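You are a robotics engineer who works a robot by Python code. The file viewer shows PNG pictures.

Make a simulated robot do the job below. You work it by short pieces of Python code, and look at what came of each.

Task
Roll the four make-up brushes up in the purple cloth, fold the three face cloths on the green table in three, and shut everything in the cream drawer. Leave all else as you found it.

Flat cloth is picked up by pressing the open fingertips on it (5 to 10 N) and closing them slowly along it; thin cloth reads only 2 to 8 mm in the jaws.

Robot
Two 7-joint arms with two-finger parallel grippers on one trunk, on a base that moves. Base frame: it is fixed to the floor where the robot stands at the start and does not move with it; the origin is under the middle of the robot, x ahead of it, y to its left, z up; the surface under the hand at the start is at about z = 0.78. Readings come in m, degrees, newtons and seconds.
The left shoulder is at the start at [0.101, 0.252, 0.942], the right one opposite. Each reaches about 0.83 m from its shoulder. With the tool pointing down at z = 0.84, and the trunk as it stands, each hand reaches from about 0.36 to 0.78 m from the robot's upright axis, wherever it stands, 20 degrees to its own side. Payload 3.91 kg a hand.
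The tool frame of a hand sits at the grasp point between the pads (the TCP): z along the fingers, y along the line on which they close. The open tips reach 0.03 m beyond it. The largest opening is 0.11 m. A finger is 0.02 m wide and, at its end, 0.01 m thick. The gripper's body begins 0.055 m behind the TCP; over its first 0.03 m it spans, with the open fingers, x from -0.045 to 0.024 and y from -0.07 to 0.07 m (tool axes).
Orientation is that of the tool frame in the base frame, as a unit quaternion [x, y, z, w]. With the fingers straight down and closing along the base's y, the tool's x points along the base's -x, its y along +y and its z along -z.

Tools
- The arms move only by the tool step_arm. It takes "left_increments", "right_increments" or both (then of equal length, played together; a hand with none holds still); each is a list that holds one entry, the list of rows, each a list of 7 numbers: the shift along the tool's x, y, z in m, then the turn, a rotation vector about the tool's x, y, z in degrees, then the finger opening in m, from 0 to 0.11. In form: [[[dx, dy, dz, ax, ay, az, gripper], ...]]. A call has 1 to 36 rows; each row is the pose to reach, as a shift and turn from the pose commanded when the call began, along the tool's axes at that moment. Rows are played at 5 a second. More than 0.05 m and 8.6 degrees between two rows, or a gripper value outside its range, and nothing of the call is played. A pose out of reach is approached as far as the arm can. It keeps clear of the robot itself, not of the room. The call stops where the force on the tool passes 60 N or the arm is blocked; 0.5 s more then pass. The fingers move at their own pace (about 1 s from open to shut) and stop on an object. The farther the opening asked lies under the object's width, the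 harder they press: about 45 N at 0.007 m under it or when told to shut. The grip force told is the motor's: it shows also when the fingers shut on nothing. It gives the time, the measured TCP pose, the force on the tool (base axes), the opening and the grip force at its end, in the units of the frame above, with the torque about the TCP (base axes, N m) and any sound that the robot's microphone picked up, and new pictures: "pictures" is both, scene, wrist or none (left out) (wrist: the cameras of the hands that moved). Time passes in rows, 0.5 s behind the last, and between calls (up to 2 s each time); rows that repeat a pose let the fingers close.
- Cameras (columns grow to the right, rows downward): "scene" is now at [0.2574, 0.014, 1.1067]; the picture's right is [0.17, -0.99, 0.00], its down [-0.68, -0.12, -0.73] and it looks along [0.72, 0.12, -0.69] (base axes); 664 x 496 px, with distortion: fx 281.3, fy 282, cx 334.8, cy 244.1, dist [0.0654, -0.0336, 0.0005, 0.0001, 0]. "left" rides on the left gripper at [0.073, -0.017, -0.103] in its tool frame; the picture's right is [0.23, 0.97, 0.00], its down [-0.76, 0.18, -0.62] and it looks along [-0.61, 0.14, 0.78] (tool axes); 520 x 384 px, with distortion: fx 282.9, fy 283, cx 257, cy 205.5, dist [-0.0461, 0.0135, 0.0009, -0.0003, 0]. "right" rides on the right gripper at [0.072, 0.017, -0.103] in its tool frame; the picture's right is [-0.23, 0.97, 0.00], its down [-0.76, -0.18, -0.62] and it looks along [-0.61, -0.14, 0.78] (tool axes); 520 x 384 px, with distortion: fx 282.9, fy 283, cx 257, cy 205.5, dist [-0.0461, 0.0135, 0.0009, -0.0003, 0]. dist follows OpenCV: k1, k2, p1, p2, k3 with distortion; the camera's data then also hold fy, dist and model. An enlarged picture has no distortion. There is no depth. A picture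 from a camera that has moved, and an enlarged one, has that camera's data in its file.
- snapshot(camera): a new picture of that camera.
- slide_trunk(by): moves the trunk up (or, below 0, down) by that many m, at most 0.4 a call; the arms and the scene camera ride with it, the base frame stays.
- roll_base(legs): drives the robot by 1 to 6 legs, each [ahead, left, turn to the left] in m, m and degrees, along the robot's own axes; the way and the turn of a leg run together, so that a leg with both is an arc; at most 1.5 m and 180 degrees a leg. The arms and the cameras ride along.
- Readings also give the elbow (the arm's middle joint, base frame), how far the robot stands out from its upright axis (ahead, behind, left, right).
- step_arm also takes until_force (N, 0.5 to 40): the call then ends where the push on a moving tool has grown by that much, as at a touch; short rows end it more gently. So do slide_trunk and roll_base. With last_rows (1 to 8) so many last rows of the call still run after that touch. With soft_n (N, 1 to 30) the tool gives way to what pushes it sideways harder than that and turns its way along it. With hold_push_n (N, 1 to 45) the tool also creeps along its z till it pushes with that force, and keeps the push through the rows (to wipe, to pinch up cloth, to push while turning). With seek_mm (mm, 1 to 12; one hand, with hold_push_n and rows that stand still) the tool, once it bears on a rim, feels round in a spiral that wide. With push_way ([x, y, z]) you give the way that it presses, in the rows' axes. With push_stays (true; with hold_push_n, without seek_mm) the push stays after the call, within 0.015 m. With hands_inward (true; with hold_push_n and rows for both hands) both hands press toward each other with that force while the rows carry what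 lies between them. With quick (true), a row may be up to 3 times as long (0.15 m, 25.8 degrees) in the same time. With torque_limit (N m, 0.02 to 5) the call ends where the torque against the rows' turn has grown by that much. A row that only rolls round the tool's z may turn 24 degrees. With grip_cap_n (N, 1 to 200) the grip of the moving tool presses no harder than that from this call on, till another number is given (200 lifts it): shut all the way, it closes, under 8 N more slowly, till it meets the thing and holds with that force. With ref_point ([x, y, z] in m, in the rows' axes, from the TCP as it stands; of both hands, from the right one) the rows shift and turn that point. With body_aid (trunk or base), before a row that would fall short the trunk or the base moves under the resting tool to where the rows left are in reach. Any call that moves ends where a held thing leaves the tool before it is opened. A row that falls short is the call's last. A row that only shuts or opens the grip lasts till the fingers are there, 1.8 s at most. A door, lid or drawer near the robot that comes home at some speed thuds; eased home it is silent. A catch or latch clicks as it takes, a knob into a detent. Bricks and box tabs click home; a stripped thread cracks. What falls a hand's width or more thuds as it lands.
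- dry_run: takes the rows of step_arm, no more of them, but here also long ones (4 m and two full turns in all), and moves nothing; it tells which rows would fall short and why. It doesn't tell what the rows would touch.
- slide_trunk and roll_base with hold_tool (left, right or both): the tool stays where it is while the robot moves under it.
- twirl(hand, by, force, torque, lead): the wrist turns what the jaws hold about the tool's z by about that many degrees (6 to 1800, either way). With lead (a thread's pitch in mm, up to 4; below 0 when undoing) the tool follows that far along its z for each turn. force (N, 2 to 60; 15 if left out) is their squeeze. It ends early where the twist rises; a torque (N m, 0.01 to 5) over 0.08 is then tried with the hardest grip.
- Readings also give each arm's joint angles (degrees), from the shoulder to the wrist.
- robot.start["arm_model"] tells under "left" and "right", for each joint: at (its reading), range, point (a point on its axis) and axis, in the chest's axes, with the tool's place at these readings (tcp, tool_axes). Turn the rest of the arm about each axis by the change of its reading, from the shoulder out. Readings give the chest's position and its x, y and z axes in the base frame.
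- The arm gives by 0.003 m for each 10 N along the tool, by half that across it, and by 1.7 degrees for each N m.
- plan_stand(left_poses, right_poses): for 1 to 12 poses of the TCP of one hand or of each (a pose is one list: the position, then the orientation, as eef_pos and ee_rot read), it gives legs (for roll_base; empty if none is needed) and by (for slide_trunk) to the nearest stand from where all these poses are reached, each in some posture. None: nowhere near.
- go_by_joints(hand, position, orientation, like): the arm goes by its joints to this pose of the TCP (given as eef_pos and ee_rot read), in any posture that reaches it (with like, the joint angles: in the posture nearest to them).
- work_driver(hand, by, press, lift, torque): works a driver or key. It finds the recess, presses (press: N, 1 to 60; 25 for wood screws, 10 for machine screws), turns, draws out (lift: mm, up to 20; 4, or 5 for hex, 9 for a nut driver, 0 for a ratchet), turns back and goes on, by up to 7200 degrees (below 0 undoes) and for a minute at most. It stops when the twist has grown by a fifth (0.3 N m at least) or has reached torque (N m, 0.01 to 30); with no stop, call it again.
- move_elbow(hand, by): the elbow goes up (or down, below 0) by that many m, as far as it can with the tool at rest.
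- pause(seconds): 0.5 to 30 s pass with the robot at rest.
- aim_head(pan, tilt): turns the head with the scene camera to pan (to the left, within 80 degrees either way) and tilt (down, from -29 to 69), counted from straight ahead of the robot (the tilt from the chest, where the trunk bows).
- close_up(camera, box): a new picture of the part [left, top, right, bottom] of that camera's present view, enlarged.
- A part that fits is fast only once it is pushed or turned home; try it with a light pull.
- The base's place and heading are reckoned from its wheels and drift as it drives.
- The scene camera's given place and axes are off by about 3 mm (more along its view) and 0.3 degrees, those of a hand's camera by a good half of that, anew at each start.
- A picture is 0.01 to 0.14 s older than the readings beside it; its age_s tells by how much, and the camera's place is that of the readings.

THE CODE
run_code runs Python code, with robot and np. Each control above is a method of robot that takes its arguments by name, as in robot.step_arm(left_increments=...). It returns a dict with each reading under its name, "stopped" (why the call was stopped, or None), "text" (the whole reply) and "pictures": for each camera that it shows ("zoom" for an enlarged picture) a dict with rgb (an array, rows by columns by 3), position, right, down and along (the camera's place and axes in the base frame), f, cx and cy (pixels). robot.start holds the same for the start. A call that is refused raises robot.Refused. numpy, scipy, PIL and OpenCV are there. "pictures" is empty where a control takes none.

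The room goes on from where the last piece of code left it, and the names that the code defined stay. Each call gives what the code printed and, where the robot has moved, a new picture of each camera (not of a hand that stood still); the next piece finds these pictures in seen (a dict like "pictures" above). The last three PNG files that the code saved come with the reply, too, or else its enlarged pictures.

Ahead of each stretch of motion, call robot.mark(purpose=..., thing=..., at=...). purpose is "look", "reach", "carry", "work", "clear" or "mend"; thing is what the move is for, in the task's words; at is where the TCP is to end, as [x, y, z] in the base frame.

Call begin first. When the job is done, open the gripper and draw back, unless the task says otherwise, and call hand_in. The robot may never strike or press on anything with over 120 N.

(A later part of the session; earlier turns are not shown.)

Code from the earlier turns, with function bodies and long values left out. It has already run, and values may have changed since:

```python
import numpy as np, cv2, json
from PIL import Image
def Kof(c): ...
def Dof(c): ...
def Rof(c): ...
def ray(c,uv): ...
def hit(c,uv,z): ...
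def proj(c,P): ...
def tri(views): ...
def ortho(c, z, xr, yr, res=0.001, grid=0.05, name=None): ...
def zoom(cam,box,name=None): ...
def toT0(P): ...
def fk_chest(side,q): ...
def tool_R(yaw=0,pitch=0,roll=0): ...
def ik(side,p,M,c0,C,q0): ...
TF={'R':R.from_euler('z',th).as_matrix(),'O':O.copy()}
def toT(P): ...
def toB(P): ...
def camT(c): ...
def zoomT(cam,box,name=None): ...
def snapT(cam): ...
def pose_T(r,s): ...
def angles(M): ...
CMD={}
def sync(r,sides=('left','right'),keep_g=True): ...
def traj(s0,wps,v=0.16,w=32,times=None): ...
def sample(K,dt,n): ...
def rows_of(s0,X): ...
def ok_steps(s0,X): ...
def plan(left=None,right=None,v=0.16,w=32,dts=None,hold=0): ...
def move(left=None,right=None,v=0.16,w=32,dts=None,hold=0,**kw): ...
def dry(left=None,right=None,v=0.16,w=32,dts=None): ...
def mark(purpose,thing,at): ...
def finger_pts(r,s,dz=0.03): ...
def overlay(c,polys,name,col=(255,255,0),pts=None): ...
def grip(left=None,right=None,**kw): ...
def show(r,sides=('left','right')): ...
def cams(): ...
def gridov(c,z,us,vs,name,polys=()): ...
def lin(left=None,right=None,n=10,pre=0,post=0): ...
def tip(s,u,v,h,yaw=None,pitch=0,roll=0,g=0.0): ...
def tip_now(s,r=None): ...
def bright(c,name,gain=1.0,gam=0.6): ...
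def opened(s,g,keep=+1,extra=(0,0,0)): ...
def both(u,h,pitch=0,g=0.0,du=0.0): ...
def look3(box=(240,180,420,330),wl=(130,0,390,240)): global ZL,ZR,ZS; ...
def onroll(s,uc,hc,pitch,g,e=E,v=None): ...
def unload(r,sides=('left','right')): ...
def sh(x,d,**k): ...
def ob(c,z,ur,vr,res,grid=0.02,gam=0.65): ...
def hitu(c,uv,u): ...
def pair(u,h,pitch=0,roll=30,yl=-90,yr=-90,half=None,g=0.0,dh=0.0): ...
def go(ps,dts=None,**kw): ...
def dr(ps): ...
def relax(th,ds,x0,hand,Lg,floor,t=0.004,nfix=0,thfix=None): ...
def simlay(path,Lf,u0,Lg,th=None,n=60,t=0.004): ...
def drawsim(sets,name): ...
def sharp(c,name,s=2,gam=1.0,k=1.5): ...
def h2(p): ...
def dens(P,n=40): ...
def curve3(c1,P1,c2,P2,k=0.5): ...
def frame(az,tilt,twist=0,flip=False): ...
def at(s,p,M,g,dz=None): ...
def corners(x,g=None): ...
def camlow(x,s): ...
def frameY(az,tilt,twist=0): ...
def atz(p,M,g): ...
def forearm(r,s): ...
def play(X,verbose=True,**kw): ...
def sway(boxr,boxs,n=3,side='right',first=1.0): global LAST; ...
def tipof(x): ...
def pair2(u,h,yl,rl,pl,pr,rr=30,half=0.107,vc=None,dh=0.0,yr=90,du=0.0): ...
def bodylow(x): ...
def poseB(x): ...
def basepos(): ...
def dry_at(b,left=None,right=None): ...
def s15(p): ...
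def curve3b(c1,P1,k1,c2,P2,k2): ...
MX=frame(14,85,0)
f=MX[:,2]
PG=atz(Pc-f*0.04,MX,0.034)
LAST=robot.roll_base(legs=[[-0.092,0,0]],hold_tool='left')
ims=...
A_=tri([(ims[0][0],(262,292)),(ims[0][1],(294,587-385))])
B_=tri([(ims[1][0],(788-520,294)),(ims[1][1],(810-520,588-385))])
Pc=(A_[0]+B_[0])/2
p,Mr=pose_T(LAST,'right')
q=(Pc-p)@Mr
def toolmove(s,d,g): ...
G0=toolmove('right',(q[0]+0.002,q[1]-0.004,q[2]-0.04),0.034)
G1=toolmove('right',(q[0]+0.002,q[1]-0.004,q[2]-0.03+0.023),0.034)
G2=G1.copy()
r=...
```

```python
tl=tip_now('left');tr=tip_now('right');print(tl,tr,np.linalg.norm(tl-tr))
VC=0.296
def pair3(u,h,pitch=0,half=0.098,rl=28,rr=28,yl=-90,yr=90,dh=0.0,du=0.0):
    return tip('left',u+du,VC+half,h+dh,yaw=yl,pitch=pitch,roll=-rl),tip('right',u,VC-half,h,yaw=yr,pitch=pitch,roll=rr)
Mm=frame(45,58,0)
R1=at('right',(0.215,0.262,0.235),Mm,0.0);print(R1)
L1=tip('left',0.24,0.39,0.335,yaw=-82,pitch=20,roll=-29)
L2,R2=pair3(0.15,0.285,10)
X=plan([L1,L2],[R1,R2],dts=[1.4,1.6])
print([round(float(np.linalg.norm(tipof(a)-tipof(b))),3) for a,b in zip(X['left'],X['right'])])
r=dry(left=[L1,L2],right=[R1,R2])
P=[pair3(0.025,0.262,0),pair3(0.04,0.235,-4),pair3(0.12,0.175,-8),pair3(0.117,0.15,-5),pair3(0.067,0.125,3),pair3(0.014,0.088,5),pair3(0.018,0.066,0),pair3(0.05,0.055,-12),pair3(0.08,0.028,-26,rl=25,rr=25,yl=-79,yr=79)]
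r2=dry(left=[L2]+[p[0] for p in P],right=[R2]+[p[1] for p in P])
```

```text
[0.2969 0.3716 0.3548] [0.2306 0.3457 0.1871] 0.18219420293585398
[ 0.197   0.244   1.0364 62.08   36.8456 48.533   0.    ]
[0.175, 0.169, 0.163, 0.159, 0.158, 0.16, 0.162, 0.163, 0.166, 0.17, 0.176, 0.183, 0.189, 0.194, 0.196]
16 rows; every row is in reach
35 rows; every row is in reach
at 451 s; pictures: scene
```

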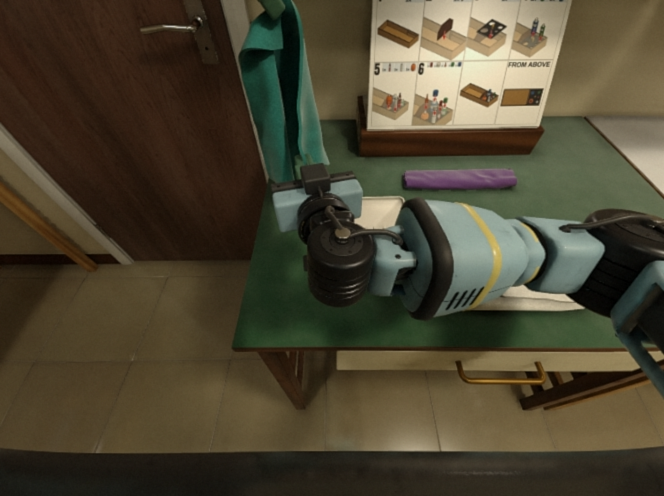

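```python
L2,R2=pair3(0.14,0.29,10,half=0.096);L3,R3=pair3(0.05,0.285,2,half=0.098)
r=dry(left=[L1,L2,L3],right=[R1,R2,R3])
if 'every row' in r['text']:
    mark('carry','teal face cloth',R3)
    r=move(left=[L1,L2,L3],right=[R1,R2,R3],dts=[1.5,1.5,1.2],hold=1);print(forearm(r,'right'))
    ZS=zoomT('scene',(190,120,480,380));bright(ZS,'a.png')
```

```text
19 rows; every row is in reach
left p [0.0493 0.408  1.0923] ang [-90.2   2.1 -28. ] F [-0.   0.5 -0.1] gap 0.0044 gf 27.8 q [132  46 -69 119 115 -83 -10]
right p [0.0492 0.1839 1.0965] ang [90.2  2.  27.9] F [ 0.1  0.5 -0.3] gap 0.0027 gf 27.3 q [144  49 -84 118 122 -76 -16]
  t 456.3 stopped:  ['stops so far: 1']
(array([-0.069, -0.181,  1.182]), array([0.043, 0.095, 1.264]), np.float64(0.408))
at 457 s; pictures: scene, right, left, a.png
```

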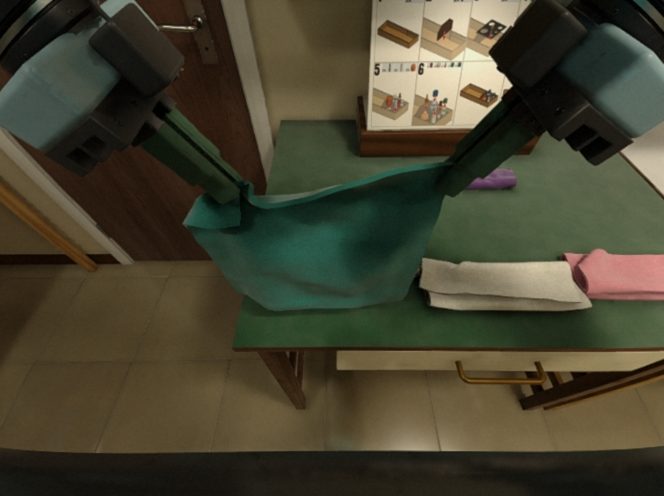

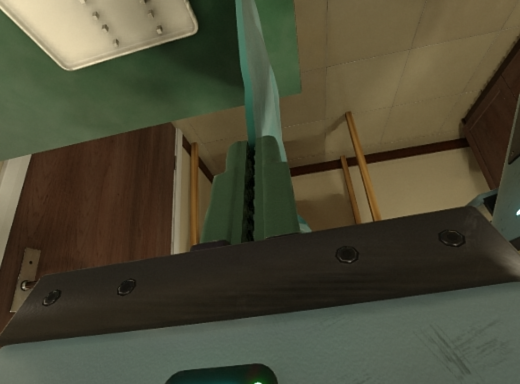

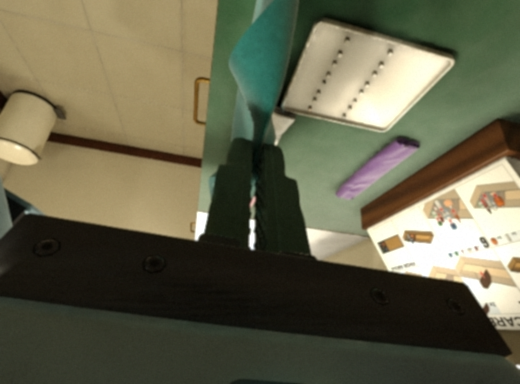

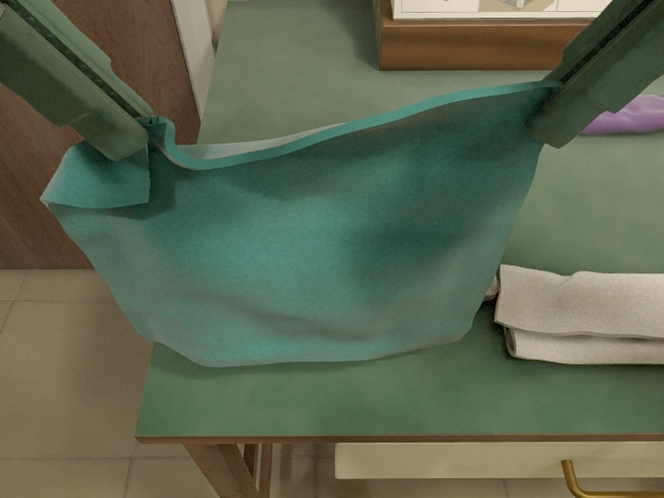

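```python
for z in (0.805,0.82):
    print(z,hit(ZS,[(140,335),(165,347),(210,365),(300,363),(370,358),(468,337)],z).round(3)[:,:2].tolist())
print('flap',hitu(ZS,(42,200),0.035),hitu(ZS,(148,202),0.04),hitu(ZS,(148,122),0.05),hitu(ZS,(555,83),0.05),hitu(ZS,(190,165),0.04))
ZL=zoomT('left',(150,0,390,178));ZR=zoomT('right',(150,0,390,178));bright(ZL,'a.png');bright(ZR,'b.png')
```

```text
0.805 [[0.084, 0.471], [0.072, 0.446], [0.055, 0.404], [0.056, 0.327], [0.06, 0.266], [0.079, 0.177]]
0.82 [[0.076, 0.465], [0.064, 0.441], [0.048, 0.401], [0.049, 0.326], [0.053, 0.267], [0.071, 0.181]]
flap [0.035  0.4452 1.0399] [0.04   0.3949 1.0322] [0.05   0.3851 1.0769] [0.05   0.2009 1.0973] [0.04   0.3677 1.0587]
at 459 s; pictures: a.png, b.png
```

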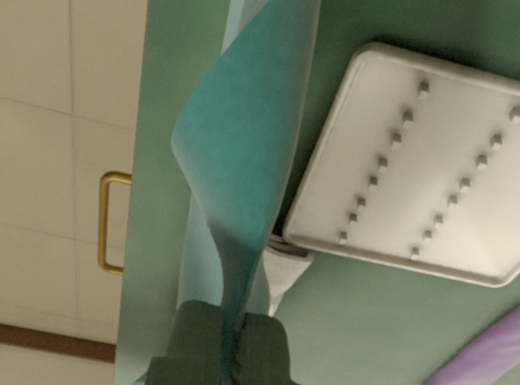

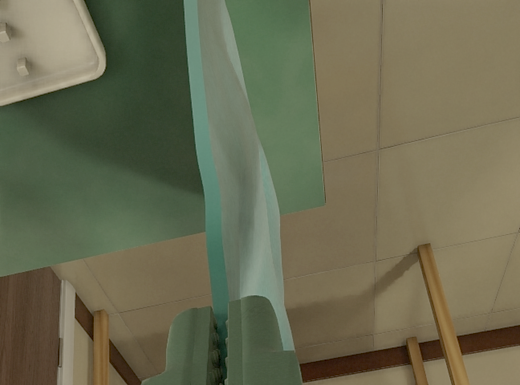

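```python
VC=0.289
kw=dict(half=0.104,dh=0.005)
P=[pair3(0.008,0.272,0,**kw),pair3(0.022,0.246,-3,**kw),pair3(0.06,0.222,-6,**kw),pair3(0.118,0.178,-8,**kw)]
r=dr(P)
if 'every row' in r['text']:
    mark('work','teal face cloth',P[-1][1])
    r=go(P,dts=[1.1,0.7,0.6,0.9])
    ZS=zoomT('scene',(190,160,480,380));bright(ZS,'a.png')
```

```text
9 rows; every row is in reach
left p [0.1223 0.4065 0.9898] ang [-90.1  -8.  -28.3] F [-0.1 -0.2 -0.2] gap 0.0044 gf 28.0 q [119  41 -75 104 112 -82 -28]
right p [0.1222 0.1713 0.9893] ang [89.8 -8.  28. ] F [-0.   0.4 -0.2] gap 0.0027 gf 26.8 q [130  44 -90 104 120 -76 -35]
  t 463.1 stopped:  ['stops so far: 1']
at 464 s; pictures: scene, right, left, a.png
```

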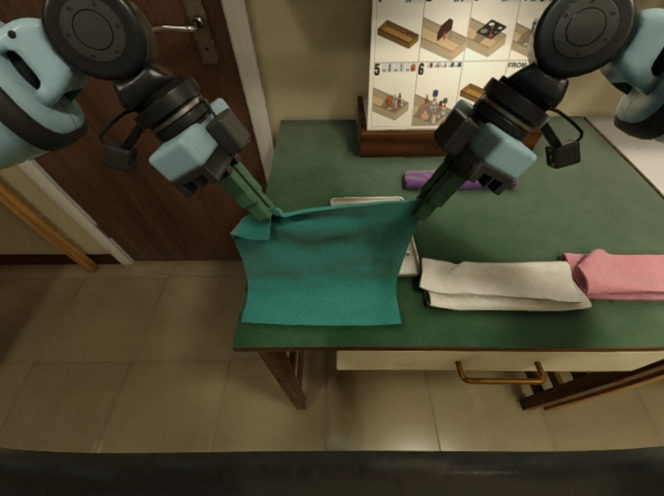

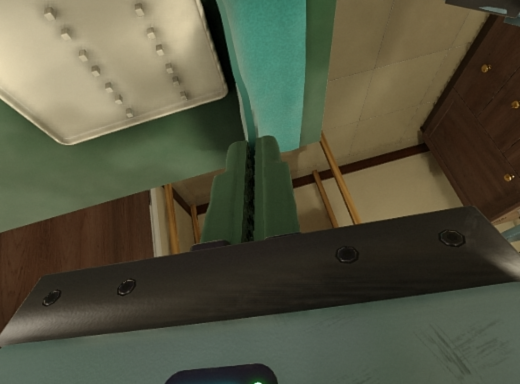

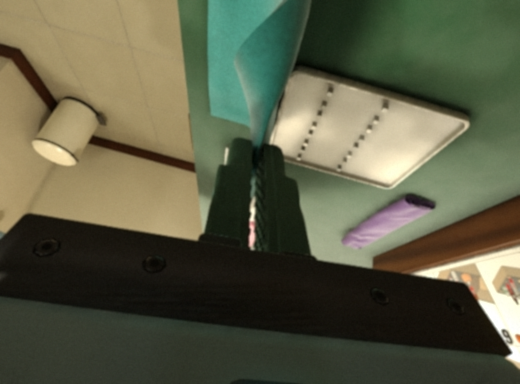

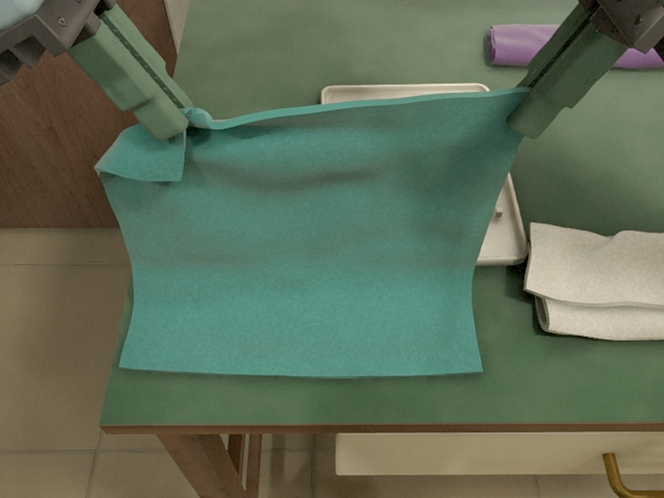

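```python
print(hit(ZS,[(119,368),(300,376),(483,372)],0.784).round(3),hit(ZS,[(100,426),(400,427)],0.78).round(3),hit(ZS,[(490,265)],0.781).round(3))
FR=snapT('right');print(hit(FR,[(306,5),(300,146)],0.784).round(3),hit(FR,[(335,5),(320,140)],0.78).round(3))
```

```text
[[0.043 0.458 0.784]
 [0.036 0.323 0.784]
 [0.037 0.187 0.784]] [[ 0.002  0.465  0.78 ]
 [-0.001  0.251  0.78 ]] [[0.132 0.166 0.781]]
[[0.034 0.224 0.784]
 [0.041 0.448 0.784]] [[0.003 0.235 0.78 ]
 [0.005 0.453 0.78 ]]
at 464 s; pictures: none, as the robot has not moved
```

```python
VC=0.277
P=[pair3(0.06,0.228,-5,**kw),pair3(0.005,0.268,-2,**kw),pair3(-0.025,0.274,-2,**kw),pair3(-0.008,0.246,-4,**kw),pair3(0.03,0.222,-6,**kw),pair3(0.092,0.178,-8,**kw)]
P2=[pair3(0.106,0.15,-5,**kw),pair3(0.056,0.125,0,**kw),pair3(0.003,0.088,2,**kw),pair3(0.007,0.066,-2,**kw),pair3(0.04,0.055,-12,**kw),pair3(0.07,0.028,-26,rl=25,rr=25,yl=-79,yr=79,**kw)]
r=dr(P);r=dr(P+P2)
```

```text
13 rows; every row is in reach
23 rows; every row is in reach
at 464 s; pictures: scene
```

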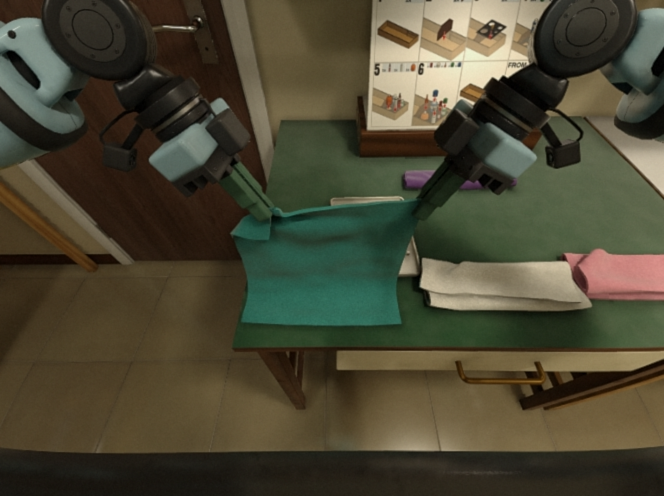

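```python
kw=dict(half=0.104,dh=0.003)
P=[pair3(0.06,0.228,-5,**kw),pair3(0.005,0.268,-2,**kw),pair3(-0.022,0.274,-2,**kw),pair3(-0.006,0.246,-4,**kw),pair3(0.032,0.222,-6,**kw),pair3(0.094,0.178,-8,**kw)]
mark('mend','teal face cloth',P[-1][1])
r=go(P,dts=[0.8,0.7,0.7,0.7,0.6,0.9])
ZS=zoomT('scene',(190,160,480,380));bright(ZS,'a.png')
```

```text
left p [0.0988 0.3949 0.9887] ang [-90.   -8.3 -28.1] F [-0.1 -0.7 -0.1] gap 0.0044 gf 27.9 q [120  41 -76 109 112 -80 -23]
right p [0.0983 0.1592 0.9898] ang [90.2 -8.2 28.1] F [0.1 0.5 0. ] gap 0.0027 gf 26.9 q [131  48 -90 109 120 -75 -34]
  t 468.8 stopped:  ['stops so far: 1']
at 469 s; pictures: scene, right, left, a.png
```

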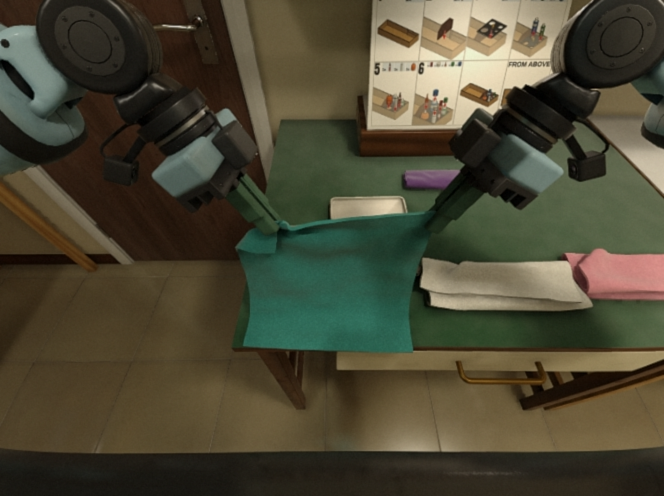

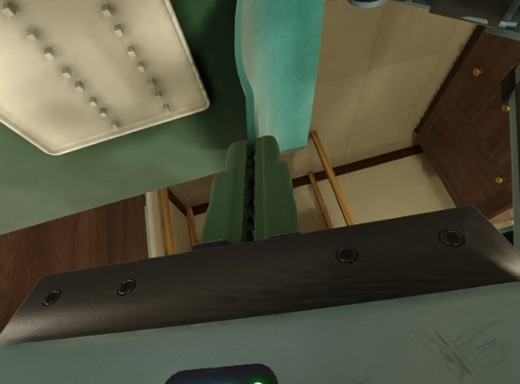

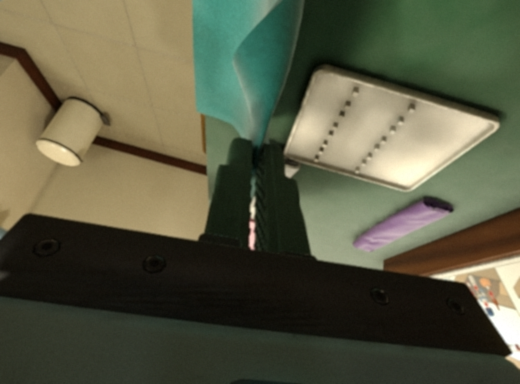

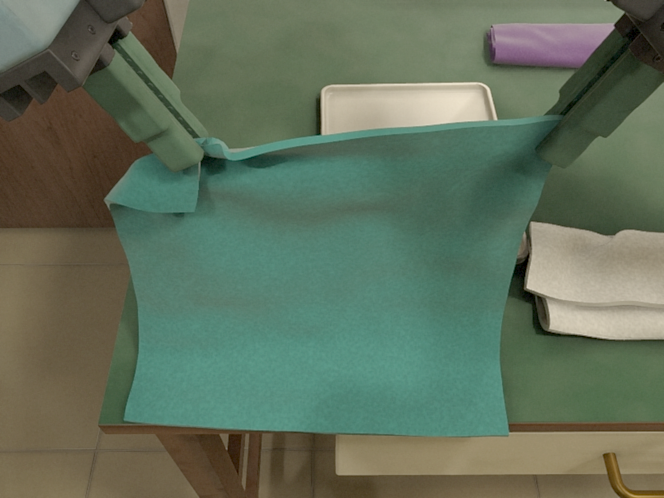

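```python
print(hit(ZS,[(124,421),(300,433),(509,434),(138,345),(500,360)],0.784).round(3))
FR=snapT('right');print(hit(FR,[(323,5),(307,146)],0.784).round(3))
for Lf in (0.247,0.255):
    out=simlay([(0.094+0.06,0.178),(0.094+0.06,0.15),(0.045+0.06,0.125),(-0.005+0.06,0.088)],Lf,0.06,0.02)
    print(Lf,[round(float(P[0].max()-0.06),3) for P in out])
```

```text
[[ 0.004  0.447  0.784]
 [-0.006  0.322  0.784]
 [-0.008  0.176  0.784]
 [ 0.061  0.447  0.784]
 [ 0.046  0.173  0.784]]
[[-0.008  0.217  0.784]
 [ 0.003  0.444  0.784]]
0.247 [0.094, 0.109, 0.108, 0.083]
0.255 [0.095, 0.115, 0.112, 0.086]
at 469 s; pictures: none, as the robot has not moved
```

```python
VC=0.288
kw=dict(half=0.104,dh=0.004,du=0.006)
P=[pair3(0.087,0.15,-6,**kw),pair3(0.037,0.125,-2,**kw),pair3(-0.016,0.091,0,**kw)]
P2=[pair3(-0.012,0.068,-4,**kw),pair3(0.02,0.056,-14,**kw)]
r=dr(P+P2)
if 'every row' in r['text']:
    mark('work','teal face cloth',P[-1][1])
    r=go(P,dts=[0.6,0.8,1.0]);print(forearm(r,'right'),forearm(r,'left'))
    ZS=zoomT('scene',(200,240,460,420));bright(ZS,'a.png')
```

```text
10 rows; every row is in reach
left p [-0.0096  0.4059  0.9026] ang [-90.1  -0.5 -27.8] F [ 0.  -0.8  0.1] gap 0.0044 gf 27.1 q [111  52 -82 139  89 -67  -4]
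right p [-0.0156  0.1701  0.9026] ang [90.1 -0.7 28. ] F [-0.   1.5 -0.2] gap 0.0027 gf 26.5 q [126  58 -98 140  94 -58 -10]
  t 472.2 stopped:  ['stops so far: 1']
(array([-0.089, -0.218,  1.094]), array([-0.013,  0.081,  1.07 ]), np.float64(0.291)) (array([-0.057,  0.798,  1.048]), array([-0.008,  0.495,  1.071]), np.float64(0.274))
at 472 s; pictures: scene, right, left, a.png
```

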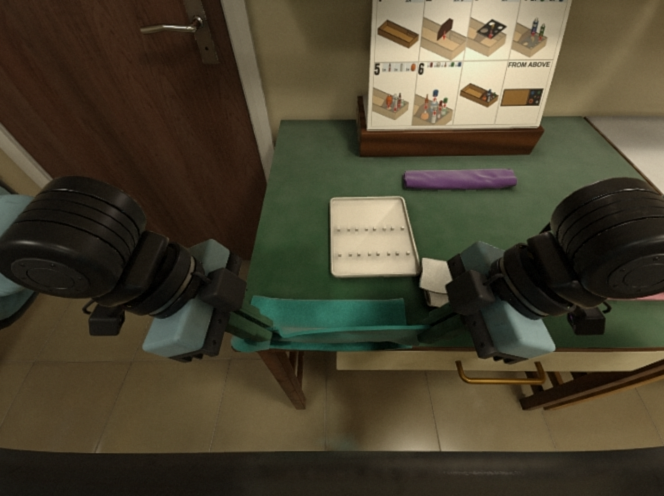

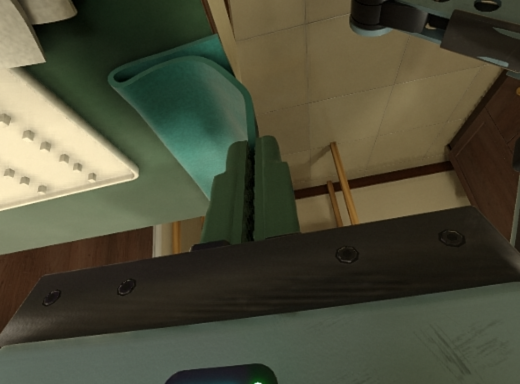

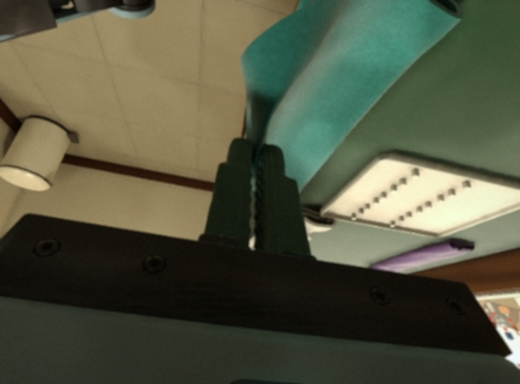

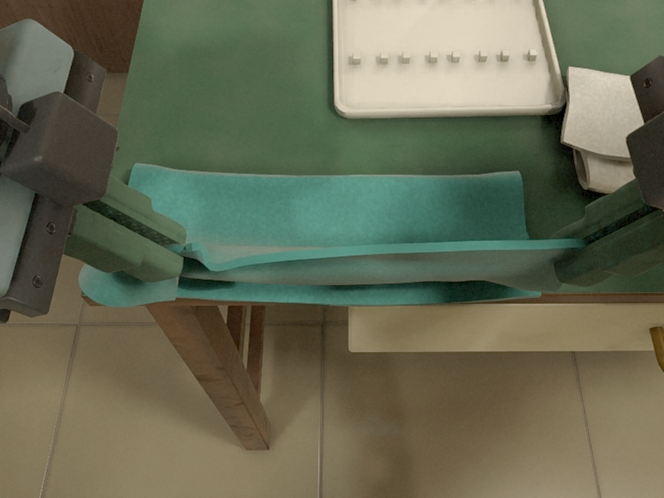

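```python
print('fold',hit(ZS,[(134,164),(250,175),(400,175),(520,172)],0.791).round(3))
print('edge',hit(ZS,[(330,305),(541,294)],0.784).round(3))
FR=snapT('right');print(hit(FR,[(108,78),(160,140),(210,200)],0.787).round(3),hit(FR,[(219,35)],0.784).round(3))
FL=snapT('left');print(hit(FL,[(462,18),(380,100),(302,188)],0.787).round(3))
```

```text
fold [[0.089 0.444 0.791]
 [0.08  0.363 0.791]
 [0.079 0.26  0.791]
 [0.08  0.178 0.791]]
edge [[-0.006  0.308  0.784]
 [-0.001  0.176  0.784]]
[[0.08  0.178 0.787]
 [0.081 0.252 0.787]
 [0.082 0.392 0.787]] [[-0.004  0.172  0.784]]
[[0.09  0.441 0.787]
 [0.082 0.373 0.787]
 [0.074 0.214 0.787]]
at 472 s; pictures: none, as the robot has not moved
```

```python
P=[pair3(-0.012,0.068,-4,half=0.104,dh=0.004,du=0.007),pair3(0.02,0.056,-14,half=0.105,dh=0.004,du=0.011,yl=-85,yr=85),pair3(0.05,0.028,-26,rl=25,rr=25,yl=-79,yr=79,half=0.105,dh=0.002,du=0.015)]
r=dr(P)
if 'every row' in r['text']:
    mark('work','teal face cloth',P[-1][1])
    r=go(P,dts=[0.6,0.7,0.8])
    ZS=zoomT('scene',(200,240,460,420));bright(ZS,'a.png')
    ZL=zoomT('left',(130,0,390,200));bright(ZL,'b.png')
```

```text
7 rows; every row is in reach
left p [0.0781 0.4036 0.8352] ang [-79.  -25.8 -25.1] F [-0.4 -1.1  0.2] gap 0.0043 gf 27.4 q [106  38 -85  99 112 -80 -27]
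right p [0.0631 0.1721 0.8384] ang [ 79.1 -26.   25.2] F [0.2 1.2 0. ] gap 0.0027 gf 26.7 q [116  42 -99 103 120 -74 -32]
  t 475.0 stopped:  ['stops so far: 1']
at 476 s; pictures: scene, right, left, a.png, b.png
```

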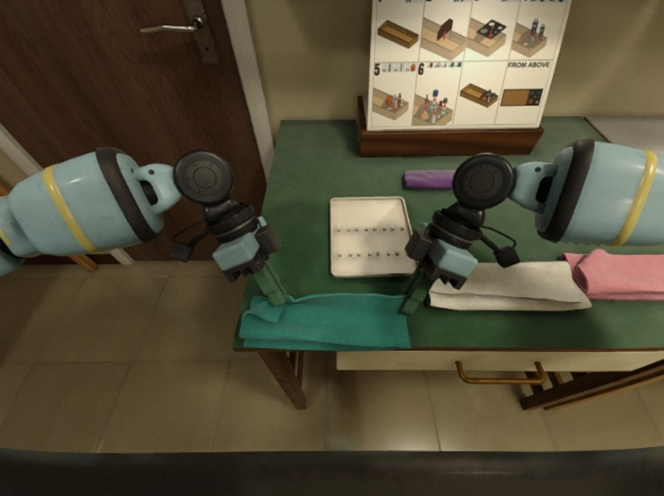

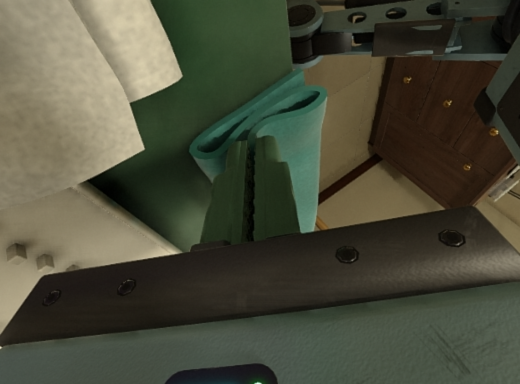

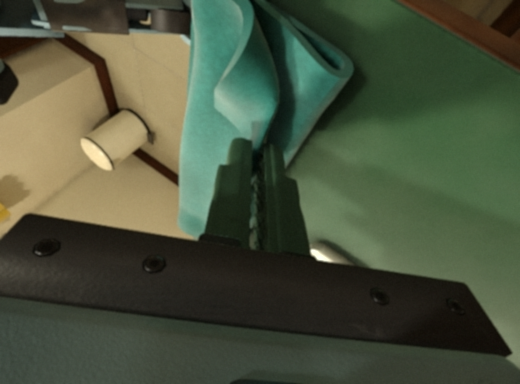

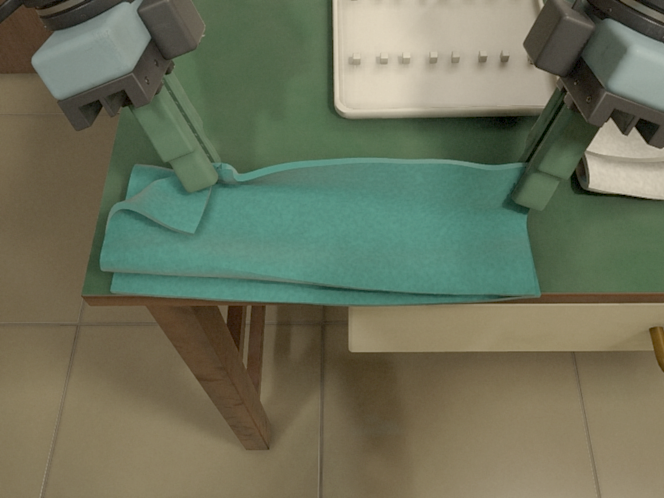

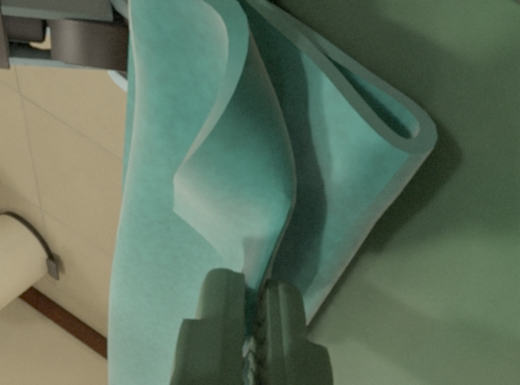

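```python
L1=opened('left',0.024,keep=(-1,0,0));R1=opened('right',0.024,keep=(-1,0,0))
L1[2]+=0.003
L2=sh(L1,(0.028,0.004,0.006));R2=sh(R1,(0.028,0,0.002))
L3=tip('left',0.11,0.40,0.075,yaw=-80,pitch=-12,roll=-20,g=0.024);R3=tip('right',0.12,0.16,0.11,yaw=80,pitch=-5,roll=20,g=0.03)
print(corners(L1)[:,2].min(),corners(R1)[:,2].min(),corners(R2).round(3))
r=dry(left=[L1,L2,L3],right=[R1,R2,R3])
if 'every row' in r['text']:
    mark('clear','teal face cloth',R3)
    r=move(left=[L1,L2,L3],right=[R1,R2,R3],dts=[0.6,0.5,0.9],hold=1)
    ZS=zoomT('scene',(200,240,460,420));bright(ZS,'a.png')
```

```text
0.7950784583612065 0.7945784583612063 [[0.079 0.192 0.819]
 [0.07  0.192 0.824]
 [0.075 0.174 0.813]
 [0.067 0.174 0.817]
 [0.1   0.192 0.808]
 [0.109 0.193 0.803]
 [0.097 0.174 0.801]
 [0.105 0.174 0.797]]
8 rows; every row is in reach
left p [0.1169 0.4098 0.8839] ang [-79.9 -11.8 -19.8] F [ 0.1  0.5 -0.3] gap 0.0243 gf 0.0 q [114  39 -85 103 104 -79 -19]
right p [0.1228 0.1491 0.9232] ang [80.1 -5.  19.8] F [-0.2  0.1  0.1] gap 0.0296 gf 0.1 q [130  45 -98 107 110 -72 -23]
  t 478.8 stopped:  ['stops so far: 1']
at 479 s; pictures: scene, right, left, a.png
```

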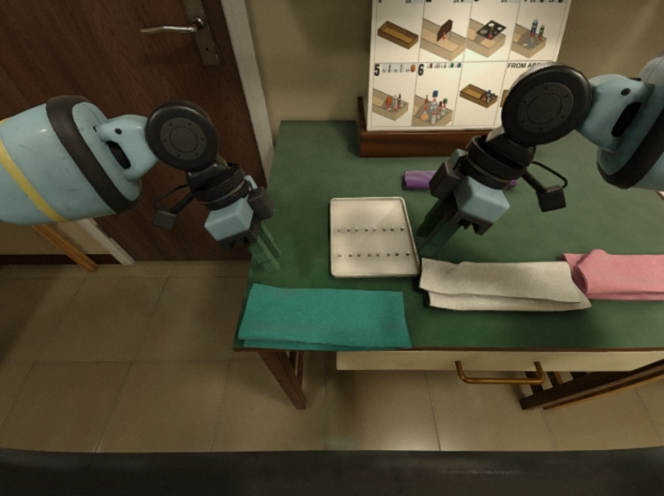

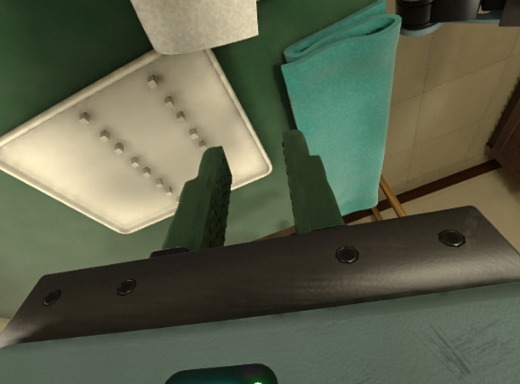

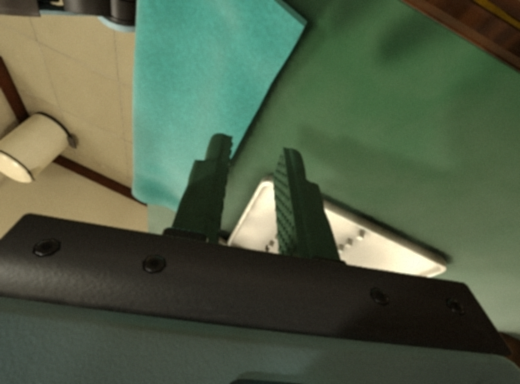

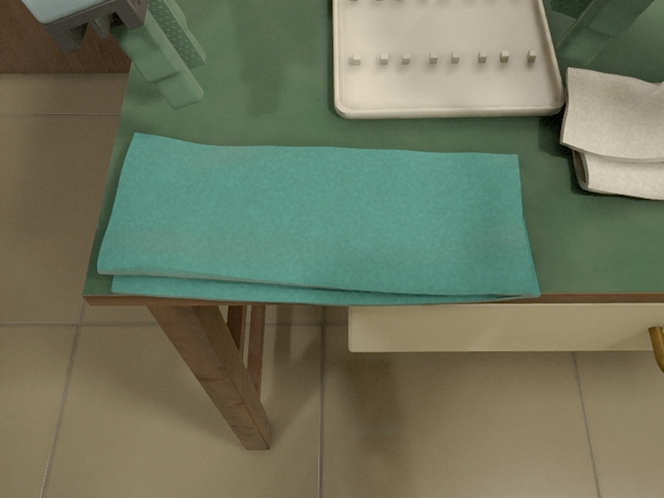

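```python
print('top edge',hit(ZS,[(136,132),(200,144),(350,148),(518,154)],0.796).round(3))
print('fold2',hit(ZS,[(98,271),(200,275),(350,288),(500,297)],0.793).round(3))
print('bottom',hit(ZS,[(112,294),(330,305),(541,294)],0.784).round(3))
FR=snapT('right');print('right cam top edge',hit(FR,[(281,66),(297,130)],0.796).round(3),'fold1',hit(FR,[(284,52)],0.787).round(3))
ZD=zoomT('scene',(320,320,664,480));bright(ZD,'a.png')
print(LAST['text'])
```

```text
top edge [[0.112 0.446 0.796]
 [0.102 0.4   0.796]
 [0.098 0.295 0.796]
 [0.092 0.178 0.796]]
fold2 [[ 0.013  0.454  0.793]
 [ 0.01   0.39   0.793]
 [ 0.001  0.296  0.793]
 [-0.005  0.204  0.793]]
bottom [[ 0.002  0.446  0.784]
 [-0.006  0.309  0.784]
 [-0.001  0.176  0.784]]
right cam top edge [[0.085 0.178 0.796]
 [0.089 0.247 0.796]] fold1 [[0.078 0.174 0.787]]
time_s: 478.8
left_eef_pos: [0.5417, 0.4932, 0.8839]
left_ee_rot: [0.57, 0.797, -0.192, 0.051]
left_force: [0.0, 0.5, -0.3]
left_wrist_torque: [-0.05, -0.01, 0.02]
left_finger_gap: 0.0243
left_finger_force: 0.0
left_joint angles: [114.1, 38.7, -85.3, 102.6, 104.5, -79.4, -19.3]
left_elbow: [0.361, 0.7911, 1.0532]
right_eef_pos: [0.5966, 0.2383, 0.9232]
right_ee_rot: [0.707, -0.685, -0.166, -0.062]
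right_force: [-0.2, 0.1, 0.1]
right_wrist_torque: [-0.04, -0.02, -0.02]
right_finger_gap: 0.0296
right_finger_force: 0.1
right_joint angles: [129.6, 45.3, -98.2, 107.2, 110.0, -71.9, -23.1]
right_elbow: [0.4989, -0.103, 1.118]
left joints allow a turn about the tool's z of: [150.0, -220.0]
right joints allow a turn about the tool's z of: [220.0, -150.0]
trunk travel left (down, up): [-0.346, 0.168]
robot x, y, heading: [0.0964, 0.2973, 10.3]
stands out: [0.57, 0.31, 0.5, 0.54]
chest position: [0.1498, 0.309, 1.0936]
chest axes: [[0.8441, 0.154, -0.5136], [-0.1795, 0.9838, 0.0], [0.5053, 0.0922, 0.858]]
head pan, tilt: [-0.1, 52.0]
stops so far: 1
at 479 s; pictures: a.png
```

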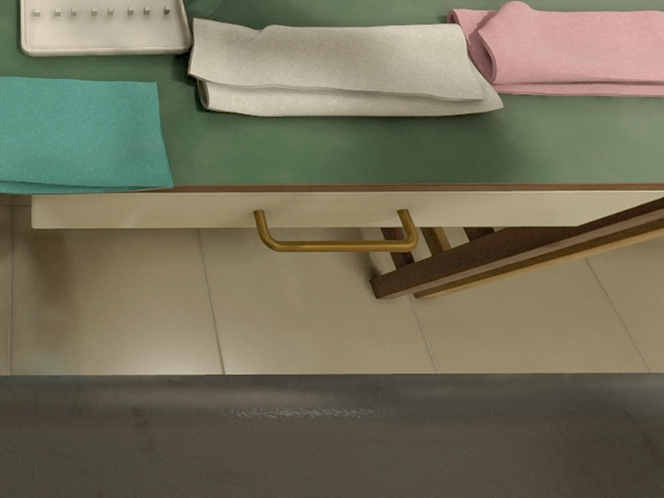

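```python
RR=tip('right',0.392,-0.014,0.055,yaw=90,g=0.09)
dry_at((-0.272,0.20),right=[RR,tip('right',0.392,-0.014,0.0,yaw=90,g=0.09)])
d=np.array([-0.273,0.20])-basepos()
mark('reach','roll of make-up brushes',RR)
LAST=robot.roll_base(legs=[[float(d[0]),float(d[1]),0]]);show(LAST);sync(LAST);print(basepos())
ZS=zoomT('scene',(350,150,510,270));bright(ZS,'a.png')
Image.fromarray(ob(ZS,0.79,(0.32,0.48),(-0.18,0.18),0.0004)).save('b.png')
```

```text
11 rows; every row is in reach
left p [0.204  0.3043 0.8833] ang [-80.  -12.  -19.7] F [ 0.2 -0.1  0. ] gap 0.0243 gf 0.1 q [114  39 -85 102 105 -79 -19]
right p [0.2098 0.0444 0.9228] ang [80.  -5.2 19.9] F [ 0.3 -0.1 -0.3] gap 0.0296 gf 0.1 q [130  45 -98 107 110 -72 -23]
  t 480.2 stopped:  ['stops so far: 1']
[-0.2732  0.2018]
at 480 s; pictures: scene, right, left, a.png, b.png
```

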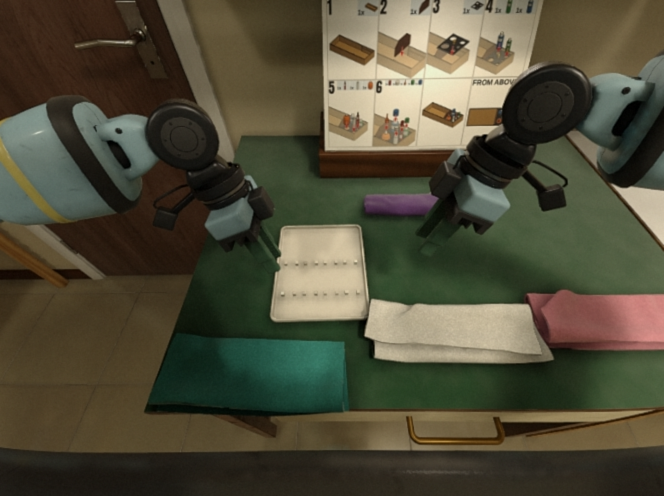

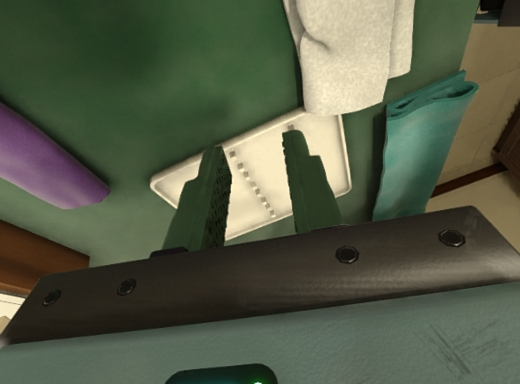

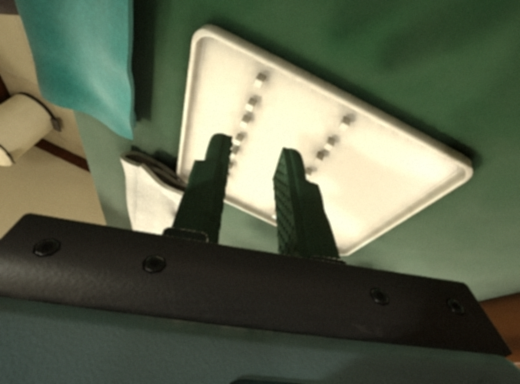

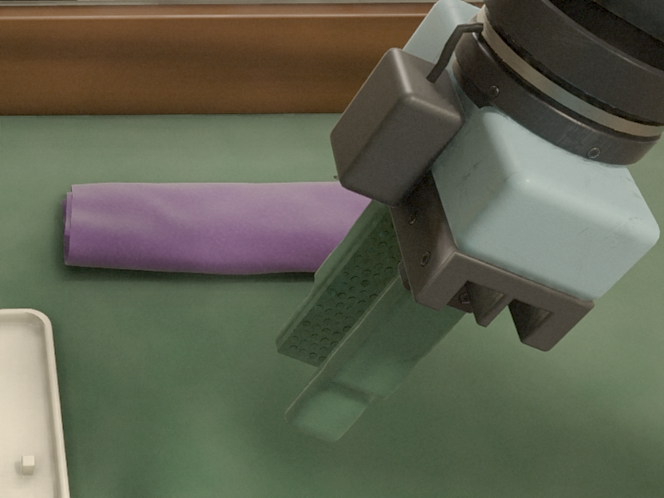

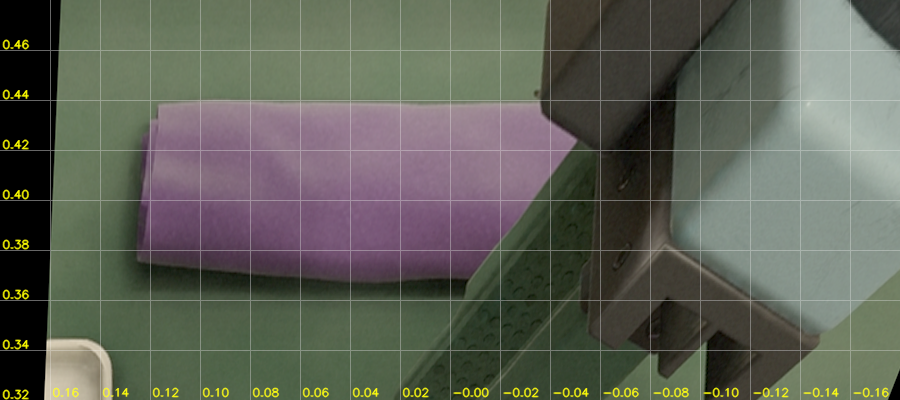

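```python
RR=tip('right',0.396,-0.016,0.05,yaw=90,g=0.085)
Rm=tip('right',0.33,0.01,0.09,yaw=87,pitch=0,roll=8,g=0.07)
Lp=tip('left',0.17,0.36,0.11,yaw=-60,pitch=0,roll=-15,g=0.035)
r=dry(left=[sh(Lp,(0.015,-0.02,-0.015)),Lp],right=[Rm,RR])
mark('reach','roll of make-up brushes',RR)
r=move(right=[Rm,RR],dts=[0.9,0.8],hold=1)
FR=snapT('right');ZR=zoomT('right',(100,0,420,240))
Rd=tip('right',0.396,-0.016,0.0,yaw=90,g=0.085)
overlay(ZR,[corners(Rd)[[0,1,3,2]],corners(Rd)[[4,5,7,6]]],'a.png')
Image.fromarray(ob(FR,0.795,(0.33,0.47),(-0.16,0.16),0.0004)).save('b.png')
```

```text
9 rows; every row is in reach
right p [ 0.395  -0.0148  0.8665] ang [90.   0.1  0.1] F [ 0.1  0.1 -0.1] gap 0.0836 gf 0.2 q [ 124   21 -102   54   99  -82  -59]
  t 482.5 stopped:  ['stops so far: 1']
at 483 s; pictures: scene, right, a.png, b.png
```

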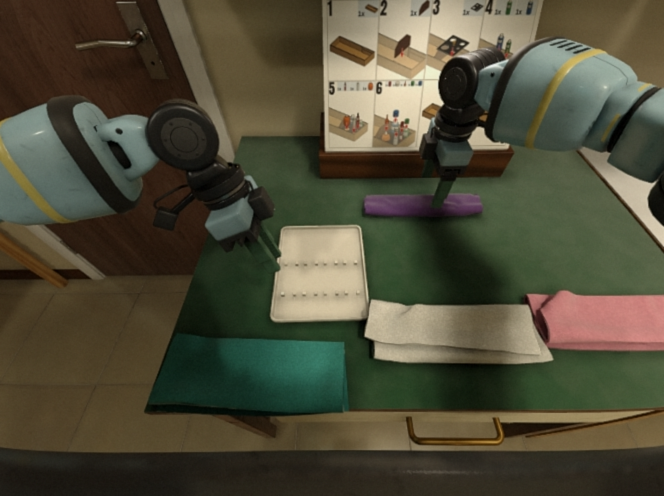

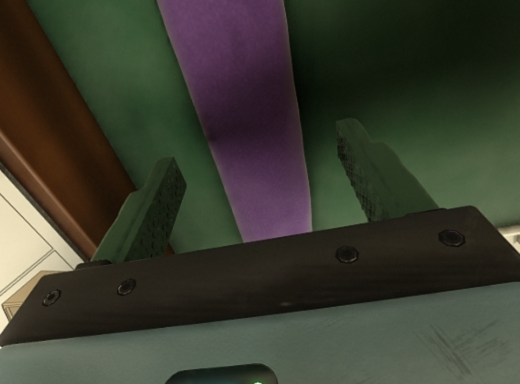

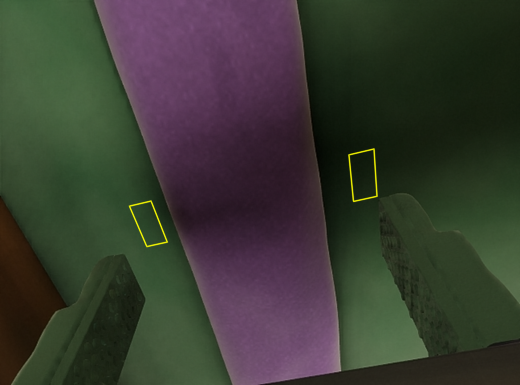

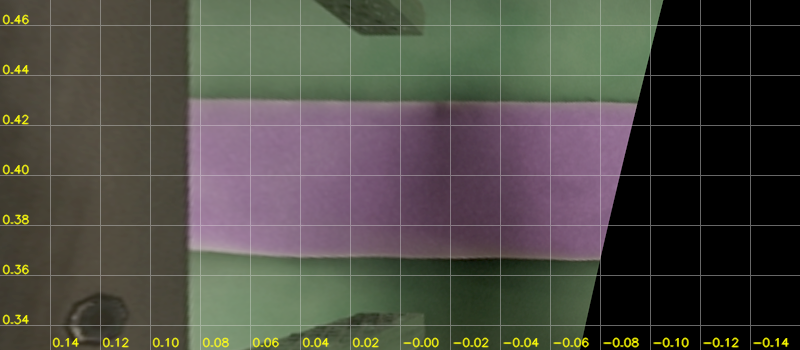

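```python
R1=tip('right',0.399,-0.018,0.008,yaw=90,g=0.085);R2=tip('right',0.399,-0.018,-0.006,yaw=90,g=0.085)
mark('reach','roll of make-up brushes',R2)
r=move(right=[R1],dts=[0.8])
r=play(lin(right=R2,n=5),until_force=2.0);print(tip_now('right'))
F=np.array(r['right_force'])@TF['R']
x=CMD['right'].copy();x[2]+=0.0003*max(F[2],0)+0.0003;x[6]=0.0
X=lin(right=x,n=12);X['right'][:,2]=x[2]
r=play(X,grip_cap_n=20)
r=grip(right=0.0)
ZR=zoomT('right',(100,0,420,240));bright(ZR,'a.png');ZS=zoomT('scene',(350,150,510,270));bright(ZS,'b.png')
```

```text
right p [ 0.3984 -0.0177  0.8246] ang [90.   0.1  0.1] F [-0.   0.3  0. ] gap 0.0836 gf 0.1 q [ 120   19 -105   50   99  -78  -61]
  t 483.9 stopped:  ['stops so far: 1']
right p [ 0.3986 -0.0171  0.8143] ang [90.   0.1  0.1] F [-0.2  0.4  0.3] gap 0.0836 gf 0.1 q [ 119   19 -104   50   98  -77  -61]
  t 485.6 stopped: stopped in row 5 (right hand): the force on the tool changed by as much as was asked; the commanded pose now l ['stops so far: 1']
[ 0.3986 -0.0171 -0.0012]
right p [ 0.398  -0.0166  0.8151] ang [90.   0.2  0.1] F [0.  0.1 1.7] gap 0.0279 gf 17.4 q [ 119   19 -104   50   98  -77  -61]
  t 490.2 stopped:  ['stops so far: 1']
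right p [ 0.398  -0.0166  0.8151] ang [90.   0.2  0.1] F [0.1 0.2 1.8] gap 0.0279 gf 17.6 q [ 119   19 -104   50   98  -77  -61]
  t 490.5 stopped:  ['stops so far: 1']
at 491 s; pictures: scene, right, a.png, b.png
```

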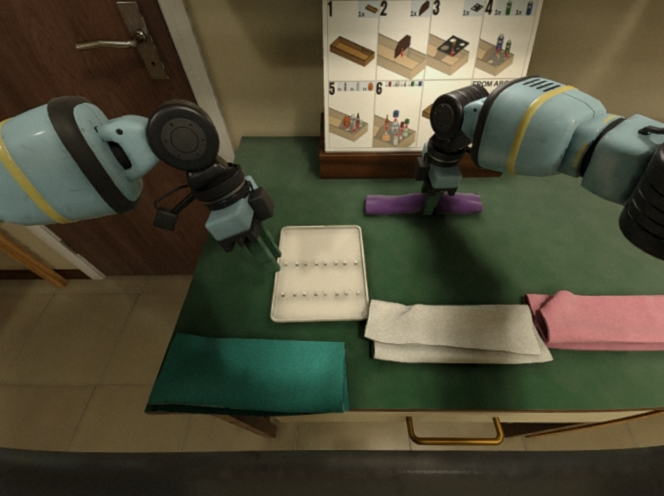

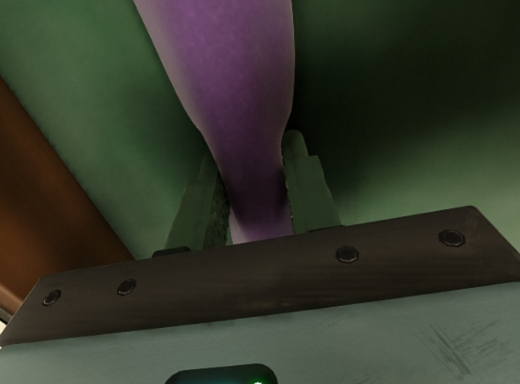

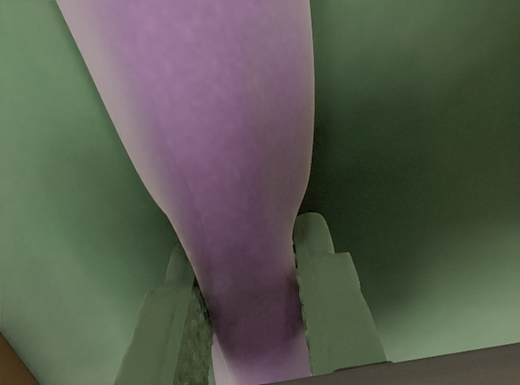

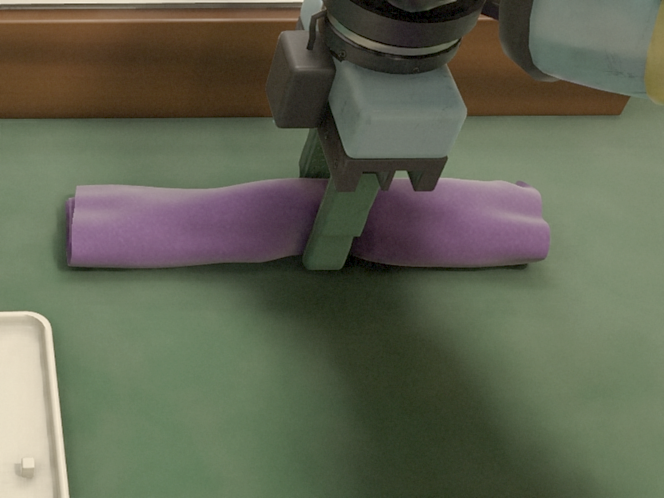

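```python
LAST=robot.pause(seconds=0.5);print(LAST['right_finger_gap'],LAST['right_finger_force'])
R1=tip('right',0.397,-0.017,0.06,yaw=90,g=0.0)
mark('carry','roll of make-up brushes',R1)
r=move(right=[R1],dts=[1.4],hold=1)
ZR=zoomT('right',(100,0,420,240));bright(ZR,'a.png');ZS=zoomT('scene',(350,130,510,250));bright(ZS,'b.png')
ZL=zoomT('left',(360,150,520,270))
```

```text
0.0279 17.4
right p [ 0.396  -0.0167  0.8757] ang [90.   0.2  0.1] F [-0.1  0.2 -0.7] gap 0.0278 gf 16.5 q [ 124   21 -102   54   98  -83  -59]
  t 492.8 stopped:  ['stops so far: 1']
at 494 s; pictures: scene, right, a.png, b.png
```

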